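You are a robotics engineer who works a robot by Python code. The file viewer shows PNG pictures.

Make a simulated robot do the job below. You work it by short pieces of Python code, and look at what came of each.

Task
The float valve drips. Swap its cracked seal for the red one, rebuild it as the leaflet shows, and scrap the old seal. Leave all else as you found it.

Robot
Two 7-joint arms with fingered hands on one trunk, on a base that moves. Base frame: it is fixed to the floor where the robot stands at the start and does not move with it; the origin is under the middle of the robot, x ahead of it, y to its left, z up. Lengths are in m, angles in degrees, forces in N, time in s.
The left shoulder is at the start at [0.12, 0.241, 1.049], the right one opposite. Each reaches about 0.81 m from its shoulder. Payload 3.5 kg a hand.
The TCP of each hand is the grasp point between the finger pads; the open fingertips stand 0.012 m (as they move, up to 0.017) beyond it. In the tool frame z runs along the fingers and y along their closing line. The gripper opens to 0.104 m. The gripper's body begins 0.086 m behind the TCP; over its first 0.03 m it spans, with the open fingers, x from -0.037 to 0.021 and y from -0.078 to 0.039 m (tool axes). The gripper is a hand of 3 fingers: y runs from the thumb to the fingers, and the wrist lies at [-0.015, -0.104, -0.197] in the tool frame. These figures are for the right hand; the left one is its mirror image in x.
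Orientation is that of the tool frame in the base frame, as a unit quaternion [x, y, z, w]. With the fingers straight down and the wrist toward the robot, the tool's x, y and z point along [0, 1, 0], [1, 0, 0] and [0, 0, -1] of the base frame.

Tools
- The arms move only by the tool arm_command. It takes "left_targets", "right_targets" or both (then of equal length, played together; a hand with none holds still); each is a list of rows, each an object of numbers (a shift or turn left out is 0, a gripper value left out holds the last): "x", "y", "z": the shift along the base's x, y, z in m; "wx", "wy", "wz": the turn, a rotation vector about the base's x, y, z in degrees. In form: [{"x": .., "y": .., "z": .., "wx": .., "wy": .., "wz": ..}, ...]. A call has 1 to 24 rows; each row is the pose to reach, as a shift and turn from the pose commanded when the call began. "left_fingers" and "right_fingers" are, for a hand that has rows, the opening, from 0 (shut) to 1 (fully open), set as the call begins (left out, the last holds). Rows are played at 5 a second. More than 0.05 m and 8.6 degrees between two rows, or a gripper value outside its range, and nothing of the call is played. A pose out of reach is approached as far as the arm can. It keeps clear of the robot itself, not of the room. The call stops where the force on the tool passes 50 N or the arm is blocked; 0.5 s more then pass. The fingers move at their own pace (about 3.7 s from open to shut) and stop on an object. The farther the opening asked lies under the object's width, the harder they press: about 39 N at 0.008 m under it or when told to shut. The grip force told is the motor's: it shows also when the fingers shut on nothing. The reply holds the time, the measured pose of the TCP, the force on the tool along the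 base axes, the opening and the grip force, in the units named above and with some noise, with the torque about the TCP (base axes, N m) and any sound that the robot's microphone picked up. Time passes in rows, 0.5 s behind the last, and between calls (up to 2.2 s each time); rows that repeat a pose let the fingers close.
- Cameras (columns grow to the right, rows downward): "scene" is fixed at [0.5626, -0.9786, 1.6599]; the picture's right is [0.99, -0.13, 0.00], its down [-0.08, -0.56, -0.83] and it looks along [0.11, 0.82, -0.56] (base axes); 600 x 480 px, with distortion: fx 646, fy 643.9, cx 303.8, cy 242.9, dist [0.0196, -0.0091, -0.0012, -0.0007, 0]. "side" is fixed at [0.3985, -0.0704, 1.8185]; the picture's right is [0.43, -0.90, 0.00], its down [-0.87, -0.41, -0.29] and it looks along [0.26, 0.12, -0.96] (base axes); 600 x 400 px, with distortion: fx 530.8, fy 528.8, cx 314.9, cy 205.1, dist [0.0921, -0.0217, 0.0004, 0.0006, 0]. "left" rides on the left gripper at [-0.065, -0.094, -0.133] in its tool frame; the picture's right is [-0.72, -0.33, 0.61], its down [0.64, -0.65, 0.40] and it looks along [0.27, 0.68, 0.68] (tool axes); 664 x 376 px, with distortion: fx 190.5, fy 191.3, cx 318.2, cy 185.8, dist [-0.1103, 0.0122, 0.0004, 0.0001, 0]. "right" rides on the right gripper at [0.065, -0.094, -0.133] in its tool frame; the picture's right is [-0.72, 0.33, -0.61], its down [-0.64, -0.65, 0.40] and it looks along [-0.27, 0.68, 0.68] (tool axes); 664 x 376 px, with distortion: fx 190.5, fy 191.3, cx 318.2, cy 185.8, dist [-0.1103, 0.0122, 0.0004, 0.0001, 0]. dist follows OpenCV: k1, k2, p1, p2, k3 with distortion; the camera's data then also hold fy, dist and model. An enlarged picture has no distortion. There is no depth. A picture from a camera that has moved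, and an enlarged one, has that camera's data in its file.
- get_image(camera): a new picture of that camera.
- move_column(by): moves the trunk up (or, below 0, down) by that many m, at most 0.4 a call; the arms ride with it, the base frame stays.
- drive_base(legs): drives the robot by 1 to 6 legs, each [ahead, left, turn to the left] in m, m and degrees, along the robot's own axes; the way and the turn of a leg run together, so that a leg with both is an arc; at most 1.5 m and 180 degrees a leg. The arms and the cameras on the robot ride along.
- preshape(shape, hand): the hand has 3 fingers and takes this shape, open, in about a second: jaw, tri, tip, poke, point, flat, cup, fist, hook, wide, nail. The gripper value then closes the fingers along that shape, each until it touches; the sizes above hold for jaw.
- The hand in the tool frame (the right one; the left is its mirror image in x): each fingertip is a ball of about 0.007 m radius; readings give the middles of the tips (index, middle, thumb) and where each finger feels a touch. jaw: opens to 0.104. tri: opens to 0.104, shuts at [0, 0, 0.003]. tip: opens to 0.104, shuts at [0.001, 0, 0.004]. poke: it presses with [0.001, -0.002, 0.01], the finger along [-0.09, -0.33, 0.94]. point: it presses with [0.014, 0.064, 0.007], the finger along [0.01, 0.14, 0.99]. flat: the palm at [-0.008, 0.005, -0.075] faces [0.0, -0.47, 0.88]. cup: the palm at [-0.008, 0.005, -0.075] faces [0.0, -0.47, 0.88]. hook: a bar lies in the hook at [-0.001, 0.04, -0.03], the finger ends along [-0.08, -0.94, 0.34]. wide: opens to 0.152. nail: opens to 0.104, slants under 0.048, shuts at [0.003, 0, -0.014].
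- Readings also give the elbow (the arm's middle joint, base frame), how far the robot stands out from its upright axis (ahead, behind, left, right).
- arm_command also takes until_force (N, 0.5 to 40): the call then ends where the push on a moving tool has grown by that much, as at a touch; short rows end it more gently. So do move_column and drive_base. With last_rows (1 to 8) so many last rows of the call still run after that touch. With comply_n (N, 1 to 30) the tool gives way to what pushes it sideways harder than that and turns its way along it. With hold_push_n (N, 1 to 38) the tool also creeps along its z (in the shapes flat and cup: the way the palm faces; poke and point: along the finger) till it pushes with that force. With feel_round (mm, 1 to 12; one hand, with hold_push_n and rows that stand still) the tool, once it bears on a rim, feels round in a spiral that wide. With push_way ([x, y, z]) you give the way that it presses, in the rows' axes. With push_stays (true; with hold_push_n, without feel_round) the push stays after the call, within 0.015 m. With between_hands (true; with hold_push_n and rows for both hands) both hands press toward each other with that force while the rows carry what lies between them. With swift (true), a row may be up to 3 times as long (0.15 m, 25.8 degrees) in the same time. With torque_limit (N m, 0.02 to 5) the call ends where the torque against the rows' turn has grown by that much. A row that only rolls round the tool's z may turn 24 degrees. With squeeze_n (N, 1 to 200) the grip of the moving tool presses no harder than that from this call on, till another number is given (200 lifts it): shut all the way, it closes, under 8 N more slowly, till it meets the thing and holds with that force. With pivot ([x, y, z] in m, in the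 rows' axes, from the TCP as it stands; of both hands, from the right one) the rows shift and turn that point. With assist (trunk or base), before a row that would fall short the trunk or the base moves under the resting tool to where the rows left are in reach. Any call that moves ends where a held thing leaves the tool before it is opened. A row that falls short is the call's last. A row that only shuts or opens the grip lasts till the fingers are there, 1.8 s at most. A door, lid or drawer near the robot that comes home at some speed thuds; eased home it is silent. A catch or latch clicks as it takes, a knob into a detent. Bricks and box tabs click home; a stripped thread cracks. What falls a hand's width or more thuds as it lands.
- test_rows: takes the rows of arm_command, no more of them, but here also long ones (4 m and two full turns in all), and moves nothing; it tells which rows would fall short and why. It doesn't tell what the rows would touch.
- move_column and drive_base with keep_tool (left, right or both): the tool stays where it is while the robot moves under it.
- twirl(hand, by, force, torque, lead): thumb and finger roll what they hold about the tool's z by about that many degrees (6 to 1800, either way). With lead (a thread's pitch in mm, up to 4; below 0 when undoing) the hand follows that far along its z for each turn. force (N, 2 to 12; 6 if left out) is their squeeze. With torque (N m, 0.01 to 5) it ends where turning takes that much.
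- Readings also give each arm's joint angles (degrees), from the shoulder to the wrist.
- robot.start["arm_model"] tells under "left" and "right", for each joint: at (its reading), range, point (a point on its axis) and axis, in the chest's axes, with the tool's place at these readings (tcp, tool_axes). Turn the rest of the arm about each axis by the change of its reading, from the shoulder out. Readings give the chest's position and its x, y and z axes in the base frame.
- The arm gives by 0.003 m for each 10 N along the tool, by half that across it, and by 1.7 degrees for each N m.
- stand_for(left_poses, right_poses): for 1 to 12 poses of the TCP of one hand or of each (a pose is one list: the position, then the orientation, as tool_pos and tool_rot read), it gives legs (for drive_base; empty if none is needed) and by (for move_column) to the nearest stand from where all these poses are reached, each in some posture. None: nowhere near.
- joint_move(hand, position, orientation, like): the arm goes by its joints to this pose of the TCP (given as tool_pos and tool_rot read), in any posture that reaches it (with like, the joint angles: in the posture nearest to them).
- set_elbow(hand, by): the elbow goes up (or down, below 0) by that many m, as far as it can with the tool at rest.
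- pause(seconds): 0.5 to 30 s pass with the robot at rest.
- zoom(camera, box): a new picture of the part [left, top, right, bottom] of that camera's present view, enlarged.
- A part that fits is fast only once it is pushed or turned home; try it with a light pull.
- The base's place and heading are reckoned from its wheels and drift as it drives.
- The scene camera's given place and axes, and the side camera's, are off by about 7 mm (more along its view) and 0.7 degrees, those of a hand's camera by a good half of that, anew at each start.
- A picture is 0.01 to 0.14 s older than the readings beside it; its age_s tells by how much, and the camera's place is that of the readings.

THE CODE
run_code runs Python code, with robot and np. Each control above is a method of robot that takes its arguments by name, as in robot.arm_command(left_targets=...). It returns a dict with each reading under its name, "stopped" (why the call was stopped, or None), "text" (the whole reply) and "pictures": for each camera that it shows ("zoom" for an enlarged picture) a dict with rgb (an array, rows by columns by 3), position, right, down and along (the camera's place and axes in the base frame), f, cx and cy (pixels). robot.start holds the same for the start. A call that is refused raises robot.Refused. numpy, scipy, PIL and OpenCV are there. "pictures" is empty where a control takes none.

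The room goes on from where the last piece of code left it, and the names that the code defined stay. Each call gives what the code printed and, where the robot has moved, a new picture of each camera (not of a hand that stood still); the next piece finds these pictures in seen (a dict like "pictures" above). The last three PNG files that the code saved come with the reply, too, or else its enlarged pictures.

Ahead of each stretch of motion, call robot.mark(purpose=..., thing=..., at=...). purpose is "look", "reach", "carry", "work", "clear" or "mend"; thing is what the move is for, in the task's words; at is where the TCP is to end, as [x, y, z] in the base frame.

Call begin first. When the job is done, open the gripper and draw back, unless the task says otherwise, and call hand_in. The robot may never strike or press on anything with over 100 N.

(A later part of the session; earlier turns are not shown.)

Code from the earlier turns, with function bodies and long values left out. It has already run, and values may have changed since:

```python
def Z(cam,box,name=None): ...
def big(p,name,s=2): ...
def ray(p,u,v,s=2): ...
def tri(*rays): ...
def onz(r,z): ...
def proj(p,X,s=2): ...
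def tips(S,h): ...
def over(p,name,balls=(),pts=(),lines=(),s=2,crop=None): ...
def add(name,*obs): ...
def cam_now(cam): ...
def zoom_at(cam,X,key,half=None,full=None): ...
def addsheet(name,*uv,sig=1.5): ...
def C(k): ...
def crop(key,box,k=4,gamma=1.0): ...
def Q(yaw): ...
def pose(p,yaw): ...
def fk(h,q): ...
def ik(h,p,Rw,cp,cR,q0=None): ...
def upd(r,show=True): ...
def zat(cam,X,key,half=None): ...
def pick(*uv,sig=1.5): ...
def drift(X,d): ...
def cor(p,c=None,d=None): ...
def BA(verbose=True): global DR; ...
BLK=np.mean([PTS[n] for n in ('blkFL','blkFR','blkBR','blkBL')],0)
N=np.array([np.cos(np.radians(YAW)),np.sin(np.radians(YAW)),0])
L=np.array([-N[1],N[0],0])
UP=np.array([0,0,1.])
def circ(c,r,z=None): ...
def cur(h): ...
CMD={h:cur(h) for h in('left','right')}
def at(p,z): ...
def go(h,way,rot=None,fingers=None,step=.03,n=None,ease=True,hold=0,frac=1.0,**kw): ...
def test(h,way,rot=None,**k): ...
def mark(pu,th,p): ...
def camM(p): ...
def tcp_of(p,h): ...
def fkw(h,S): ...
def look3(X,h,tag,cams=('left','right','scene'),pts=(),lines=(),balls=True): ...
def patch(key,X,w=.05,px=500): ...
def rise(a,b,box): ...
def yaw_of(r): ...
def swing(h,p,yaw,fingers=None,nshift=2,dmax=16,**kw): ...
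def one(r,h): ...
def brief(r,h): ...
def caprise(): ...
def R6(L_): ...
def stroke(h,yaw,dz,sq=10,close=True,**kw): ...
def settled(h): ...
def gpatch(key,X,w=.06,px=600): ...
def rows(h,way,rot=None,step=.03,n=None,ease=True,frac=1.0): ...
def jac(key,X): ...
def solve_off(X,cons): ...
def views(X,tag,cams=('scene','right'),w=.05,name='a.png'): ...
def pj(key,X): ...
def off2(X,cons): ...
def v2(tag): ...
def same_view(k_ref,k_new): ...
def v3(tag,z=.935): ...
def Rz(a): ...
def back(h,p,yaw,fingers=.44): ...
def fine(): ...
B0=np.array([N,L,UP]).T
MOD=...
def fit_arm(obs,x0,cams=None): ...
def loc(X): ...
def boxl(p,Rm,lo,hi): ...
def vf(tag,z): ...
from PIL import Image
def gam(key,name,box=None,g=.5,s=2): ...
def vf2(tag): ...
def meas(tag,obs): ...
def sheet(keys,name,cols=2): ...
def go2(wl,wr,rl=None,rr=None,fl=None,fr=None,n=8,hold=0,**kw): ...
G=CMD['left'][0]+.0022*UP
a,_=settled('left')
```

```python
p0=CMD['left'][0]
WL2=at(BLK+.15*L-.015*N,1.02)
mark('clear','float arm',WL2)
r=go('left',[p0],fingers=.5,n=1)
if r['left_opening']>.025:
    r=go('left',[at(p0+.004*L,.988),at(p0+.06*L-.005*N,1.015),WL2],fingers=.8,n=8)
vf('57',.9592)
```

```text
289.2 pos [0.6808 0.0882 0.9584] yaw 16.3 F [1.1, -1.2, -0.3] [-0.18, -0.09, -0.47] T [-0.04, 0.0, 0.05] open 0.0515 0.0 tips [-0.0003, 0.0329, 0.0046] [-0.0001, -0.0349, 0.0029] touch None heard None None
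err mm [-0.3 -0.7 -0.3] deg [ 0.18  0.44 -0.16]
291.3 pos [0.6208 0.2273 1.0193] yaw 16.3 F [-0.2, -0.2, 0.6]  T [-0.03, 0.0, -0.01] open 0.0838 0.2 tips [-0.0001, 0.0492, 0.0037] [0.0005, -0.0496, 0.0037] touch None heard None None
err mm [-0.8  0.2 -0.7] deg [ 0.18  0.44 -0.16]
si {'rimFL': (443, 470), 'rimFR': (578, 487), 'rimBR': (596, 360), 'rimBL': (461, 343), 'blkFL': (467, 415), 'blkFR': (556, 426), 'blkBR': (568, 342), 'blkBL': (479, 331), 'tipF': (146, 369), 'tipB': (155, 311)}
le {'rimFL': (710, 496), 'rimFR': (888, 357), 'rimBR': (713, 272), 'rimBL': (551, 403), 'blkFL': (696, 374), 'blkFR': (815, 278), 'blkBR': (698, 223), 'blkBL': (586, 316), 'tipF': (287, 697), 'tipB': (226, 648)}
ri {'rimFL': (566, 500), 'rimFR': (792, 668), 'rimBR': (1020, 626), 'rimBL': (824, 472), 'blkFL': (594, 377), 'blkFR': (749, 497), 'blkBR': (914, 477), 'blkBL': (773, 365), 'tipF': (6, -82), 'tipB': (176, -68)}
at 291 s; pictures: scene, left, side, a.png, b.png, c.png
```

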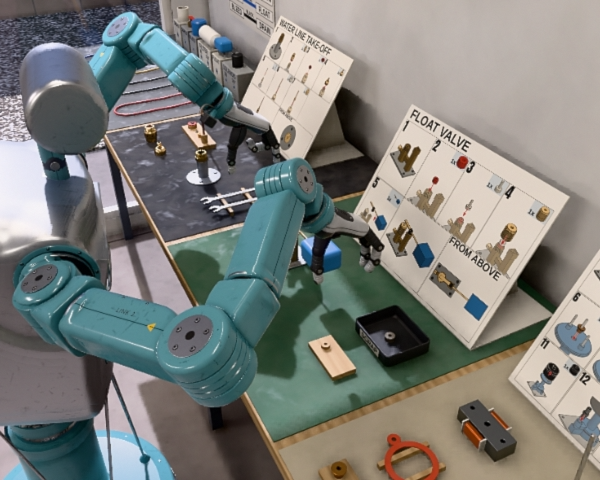

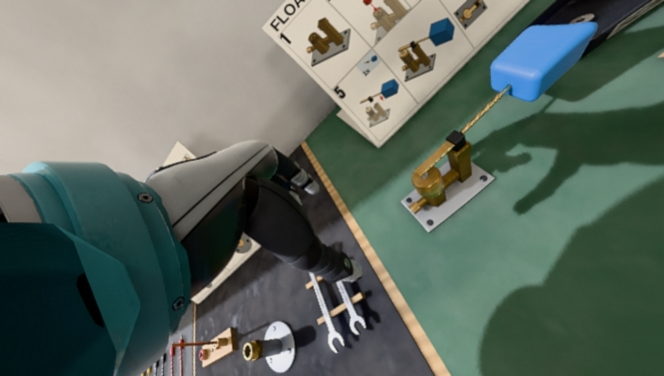

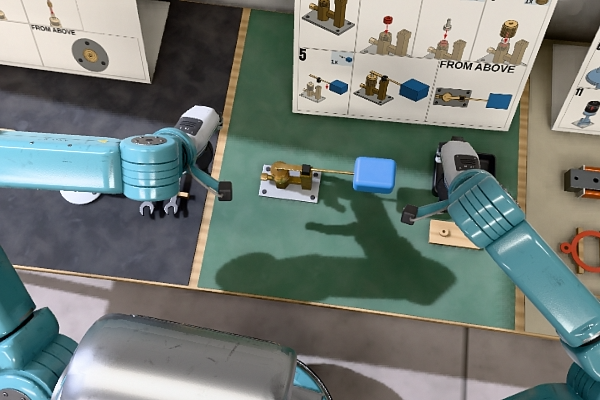

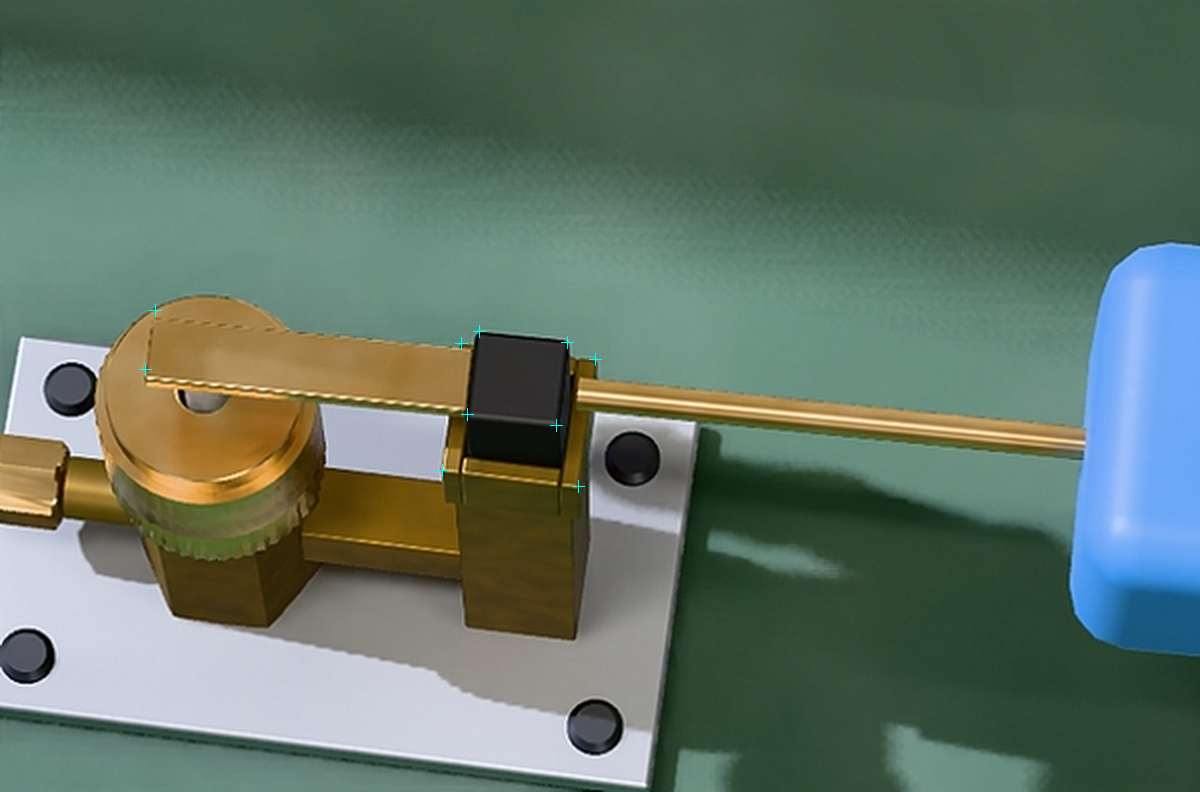

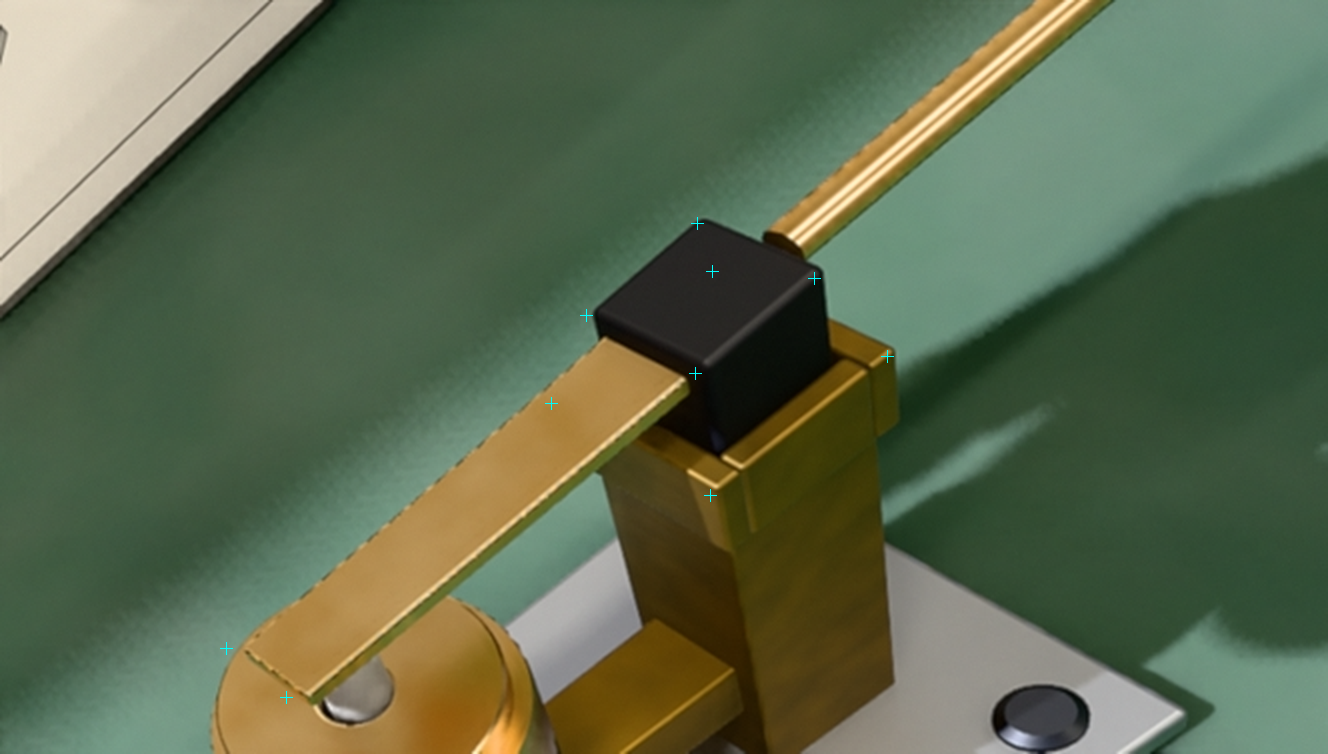

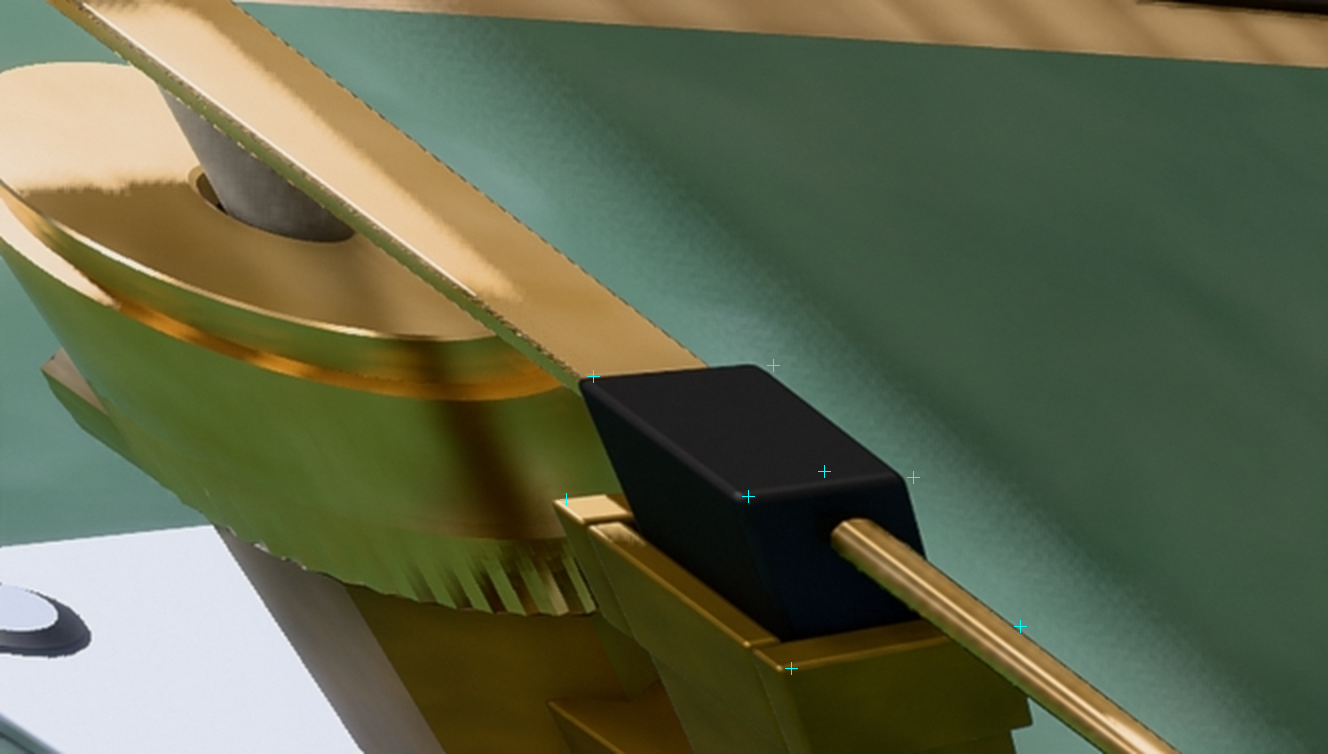

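```python
I=Image.new('RGB',(1200,880))
for i,src in enumerate((robot.start['pictures'],seen)):
    I.paste(Image.fromarray(src['side']['rgb']),(600*i,0)); I.paste(Image.fromarray(src['scene']['rgb']),(600*i,400))
I.save('a.png')
z=robot.zoom(camera='scene',box=[295,285,445,405]); big(z['pictures']['zoom'],'b.png')
z=robot.zoom(camera='side',box=[245,40,525,227]); big(z['pictures']['zoom'],'c.png')
```

```text
at 291 s; pictures: a.png, b.png, c.png
```

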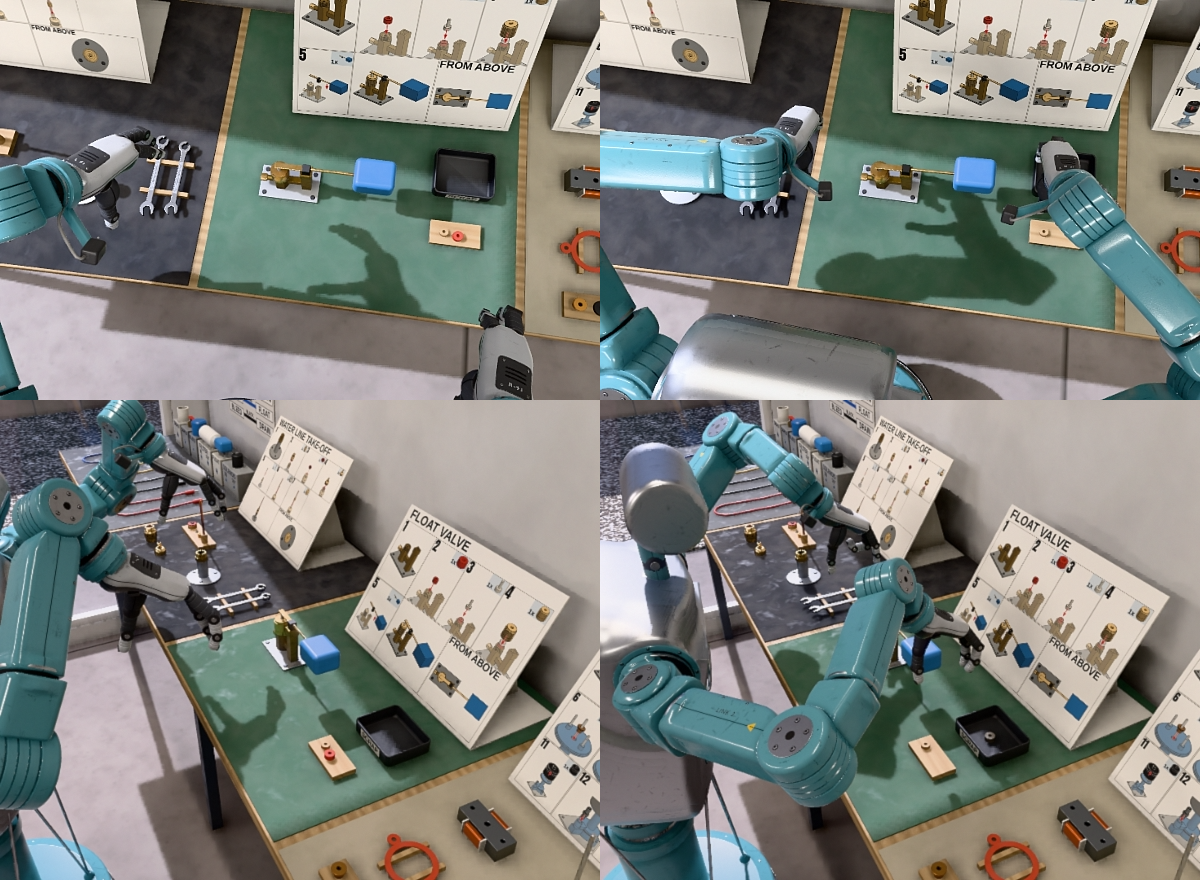

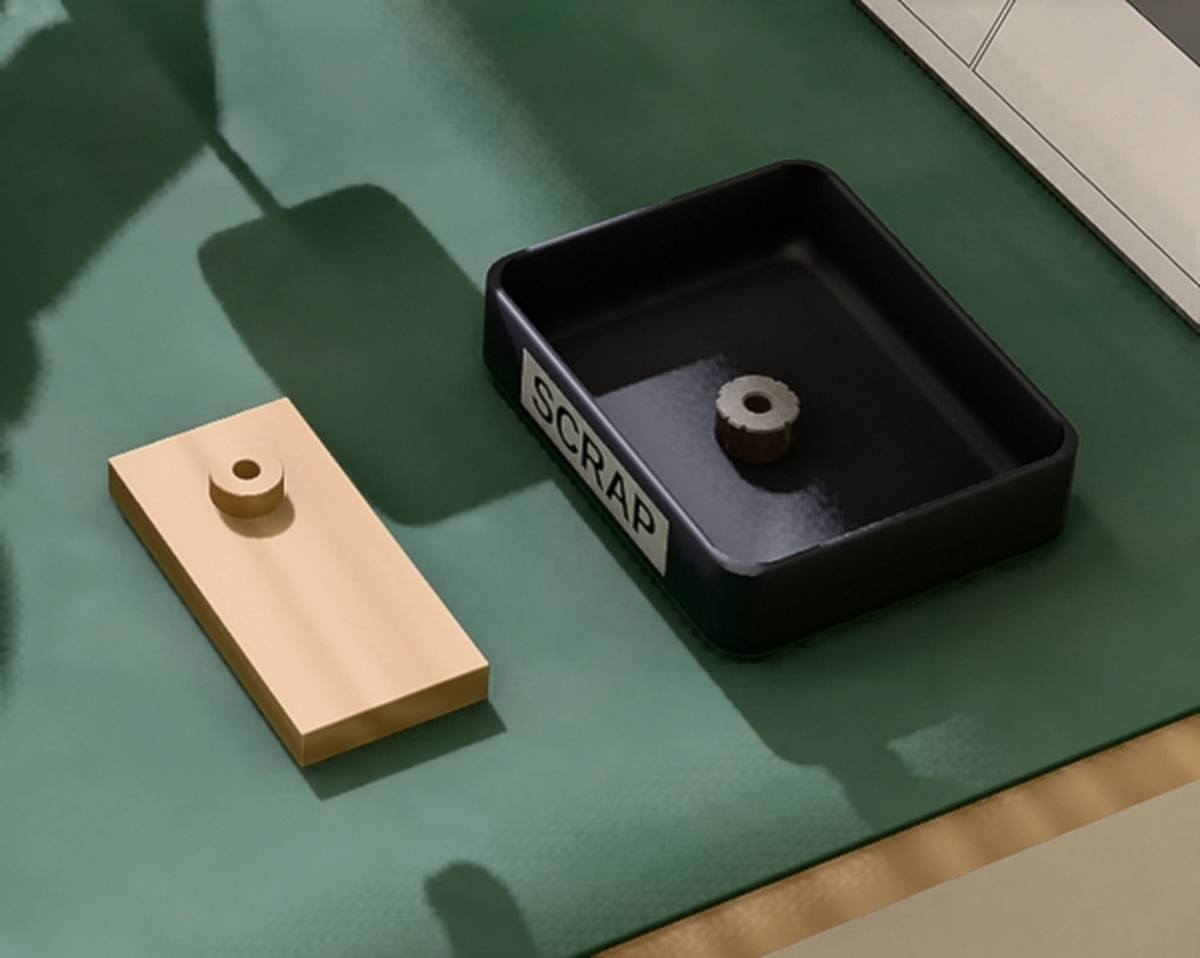

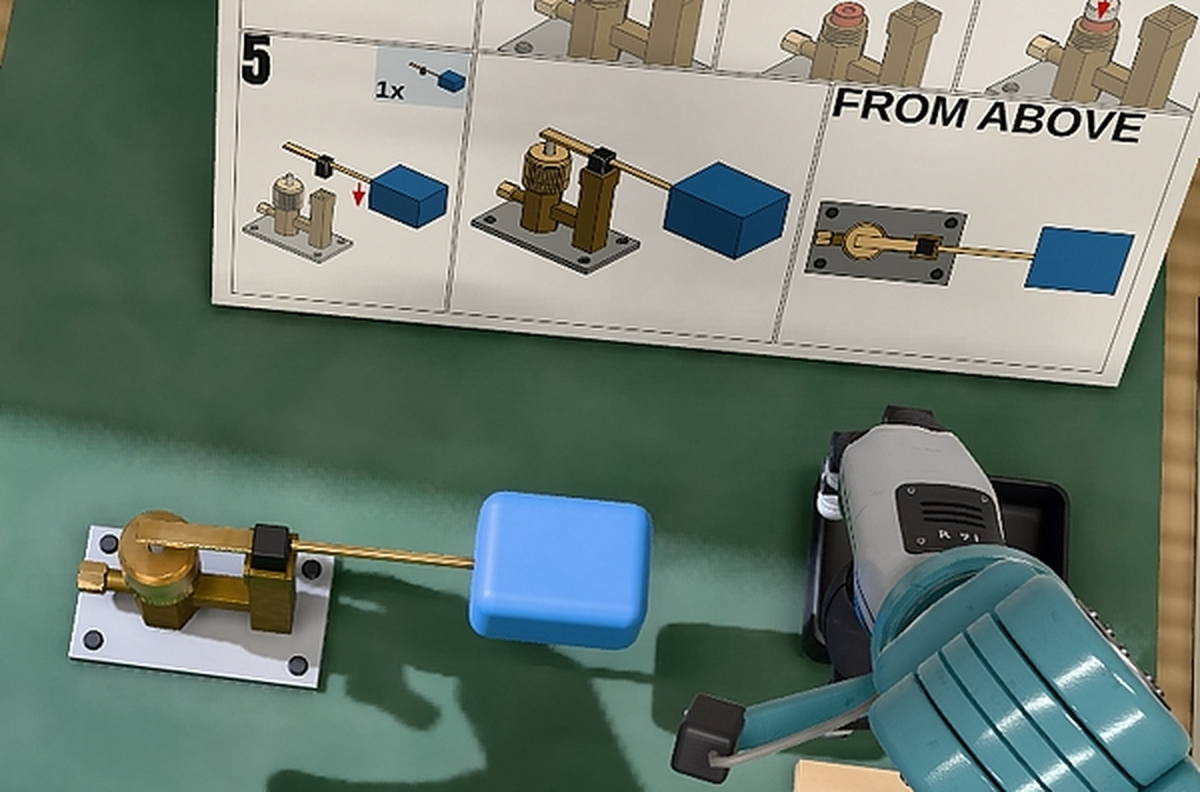

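```python
E=CMD['right'][0]+.05*UP-.045*L-.03*N
t=robot.test_rows(right_targets=rows('right',[E],n=4))['text']; print(t)
if 'every row is in reach' in t:
    mark('clear','float valve',E)
    r=go('right',[E],fingers=.9,n=4)
zat('side',at(BLK-.013*L,.955),'si58'); over(C('si58'),'a.png',pts=[BLK+B0@m for m in MOD.values()])
```

```text
every row is in reach
right fingertips at the last pose, as now bent (base frame): [[0.764, -0.163, 1.045], [0.771, -0.179, 1.045], [0.682, -0.196, 1.046]]
292.5 pos [ 0.7252 -0.1818  1.0511] yaw 17.7 F [-0.2, 0.2, -0.9]  T [-0.03, 0.0, -0.02] open 0.0943 0.0 tips [0.0061, 0.0544, 0.0034] [-0.0002, -0.0554, 0.0028] touch None heard None None
err mm [-0.7 -1.3  1.1] deg [ 0.35 -0.11 -0.04]
at 293 s; pictures: scene, right, side, a.png
```

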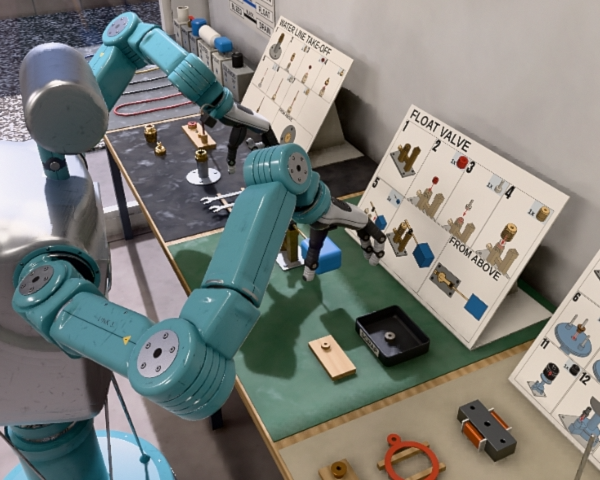

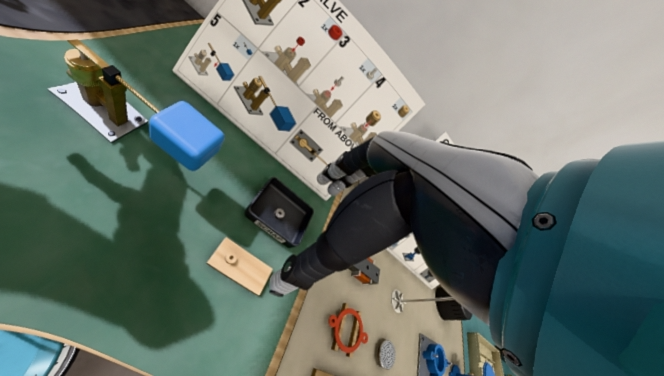

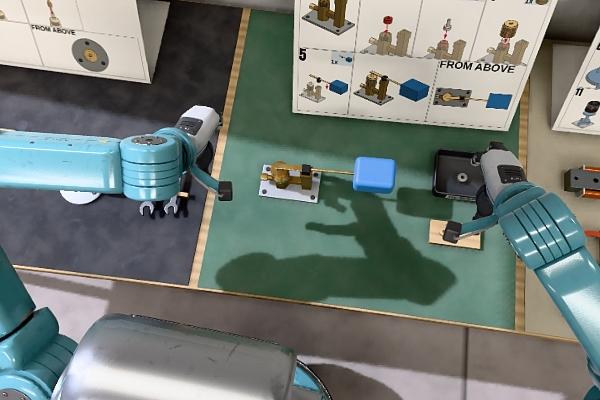

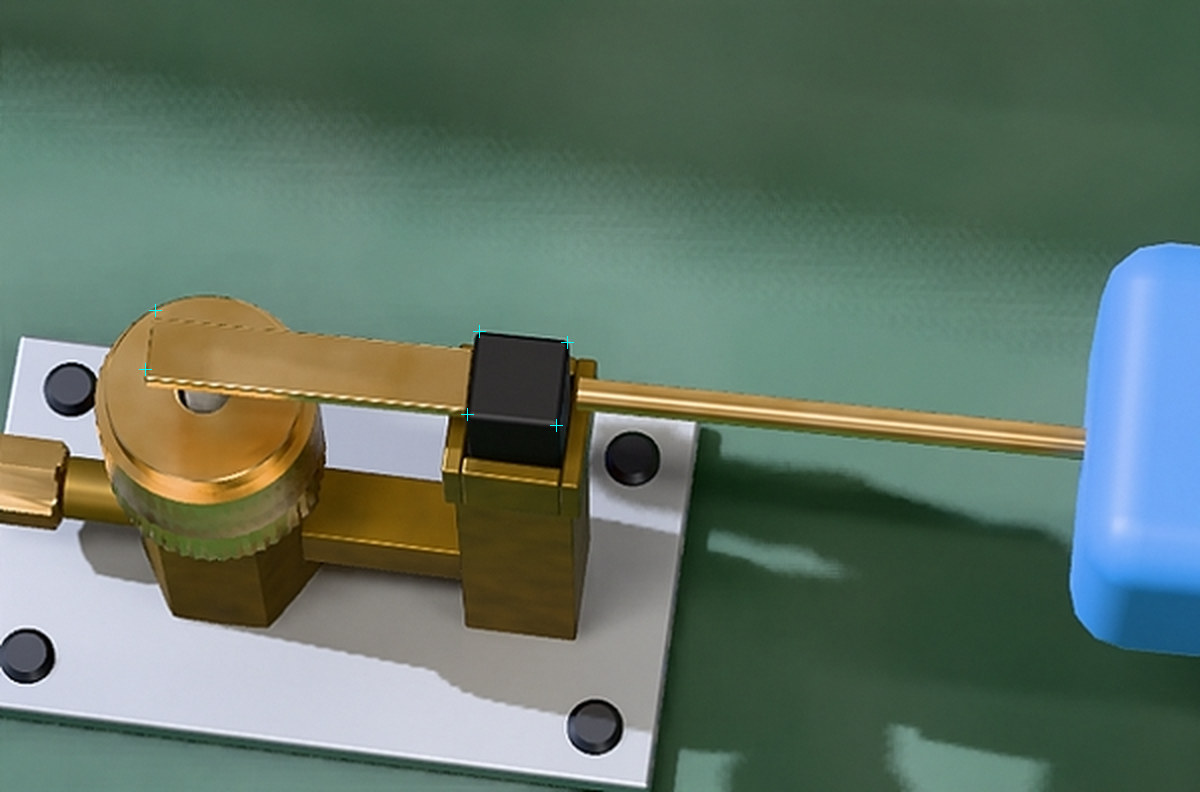

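Request:
hand_in()

```text
Handed in.
```

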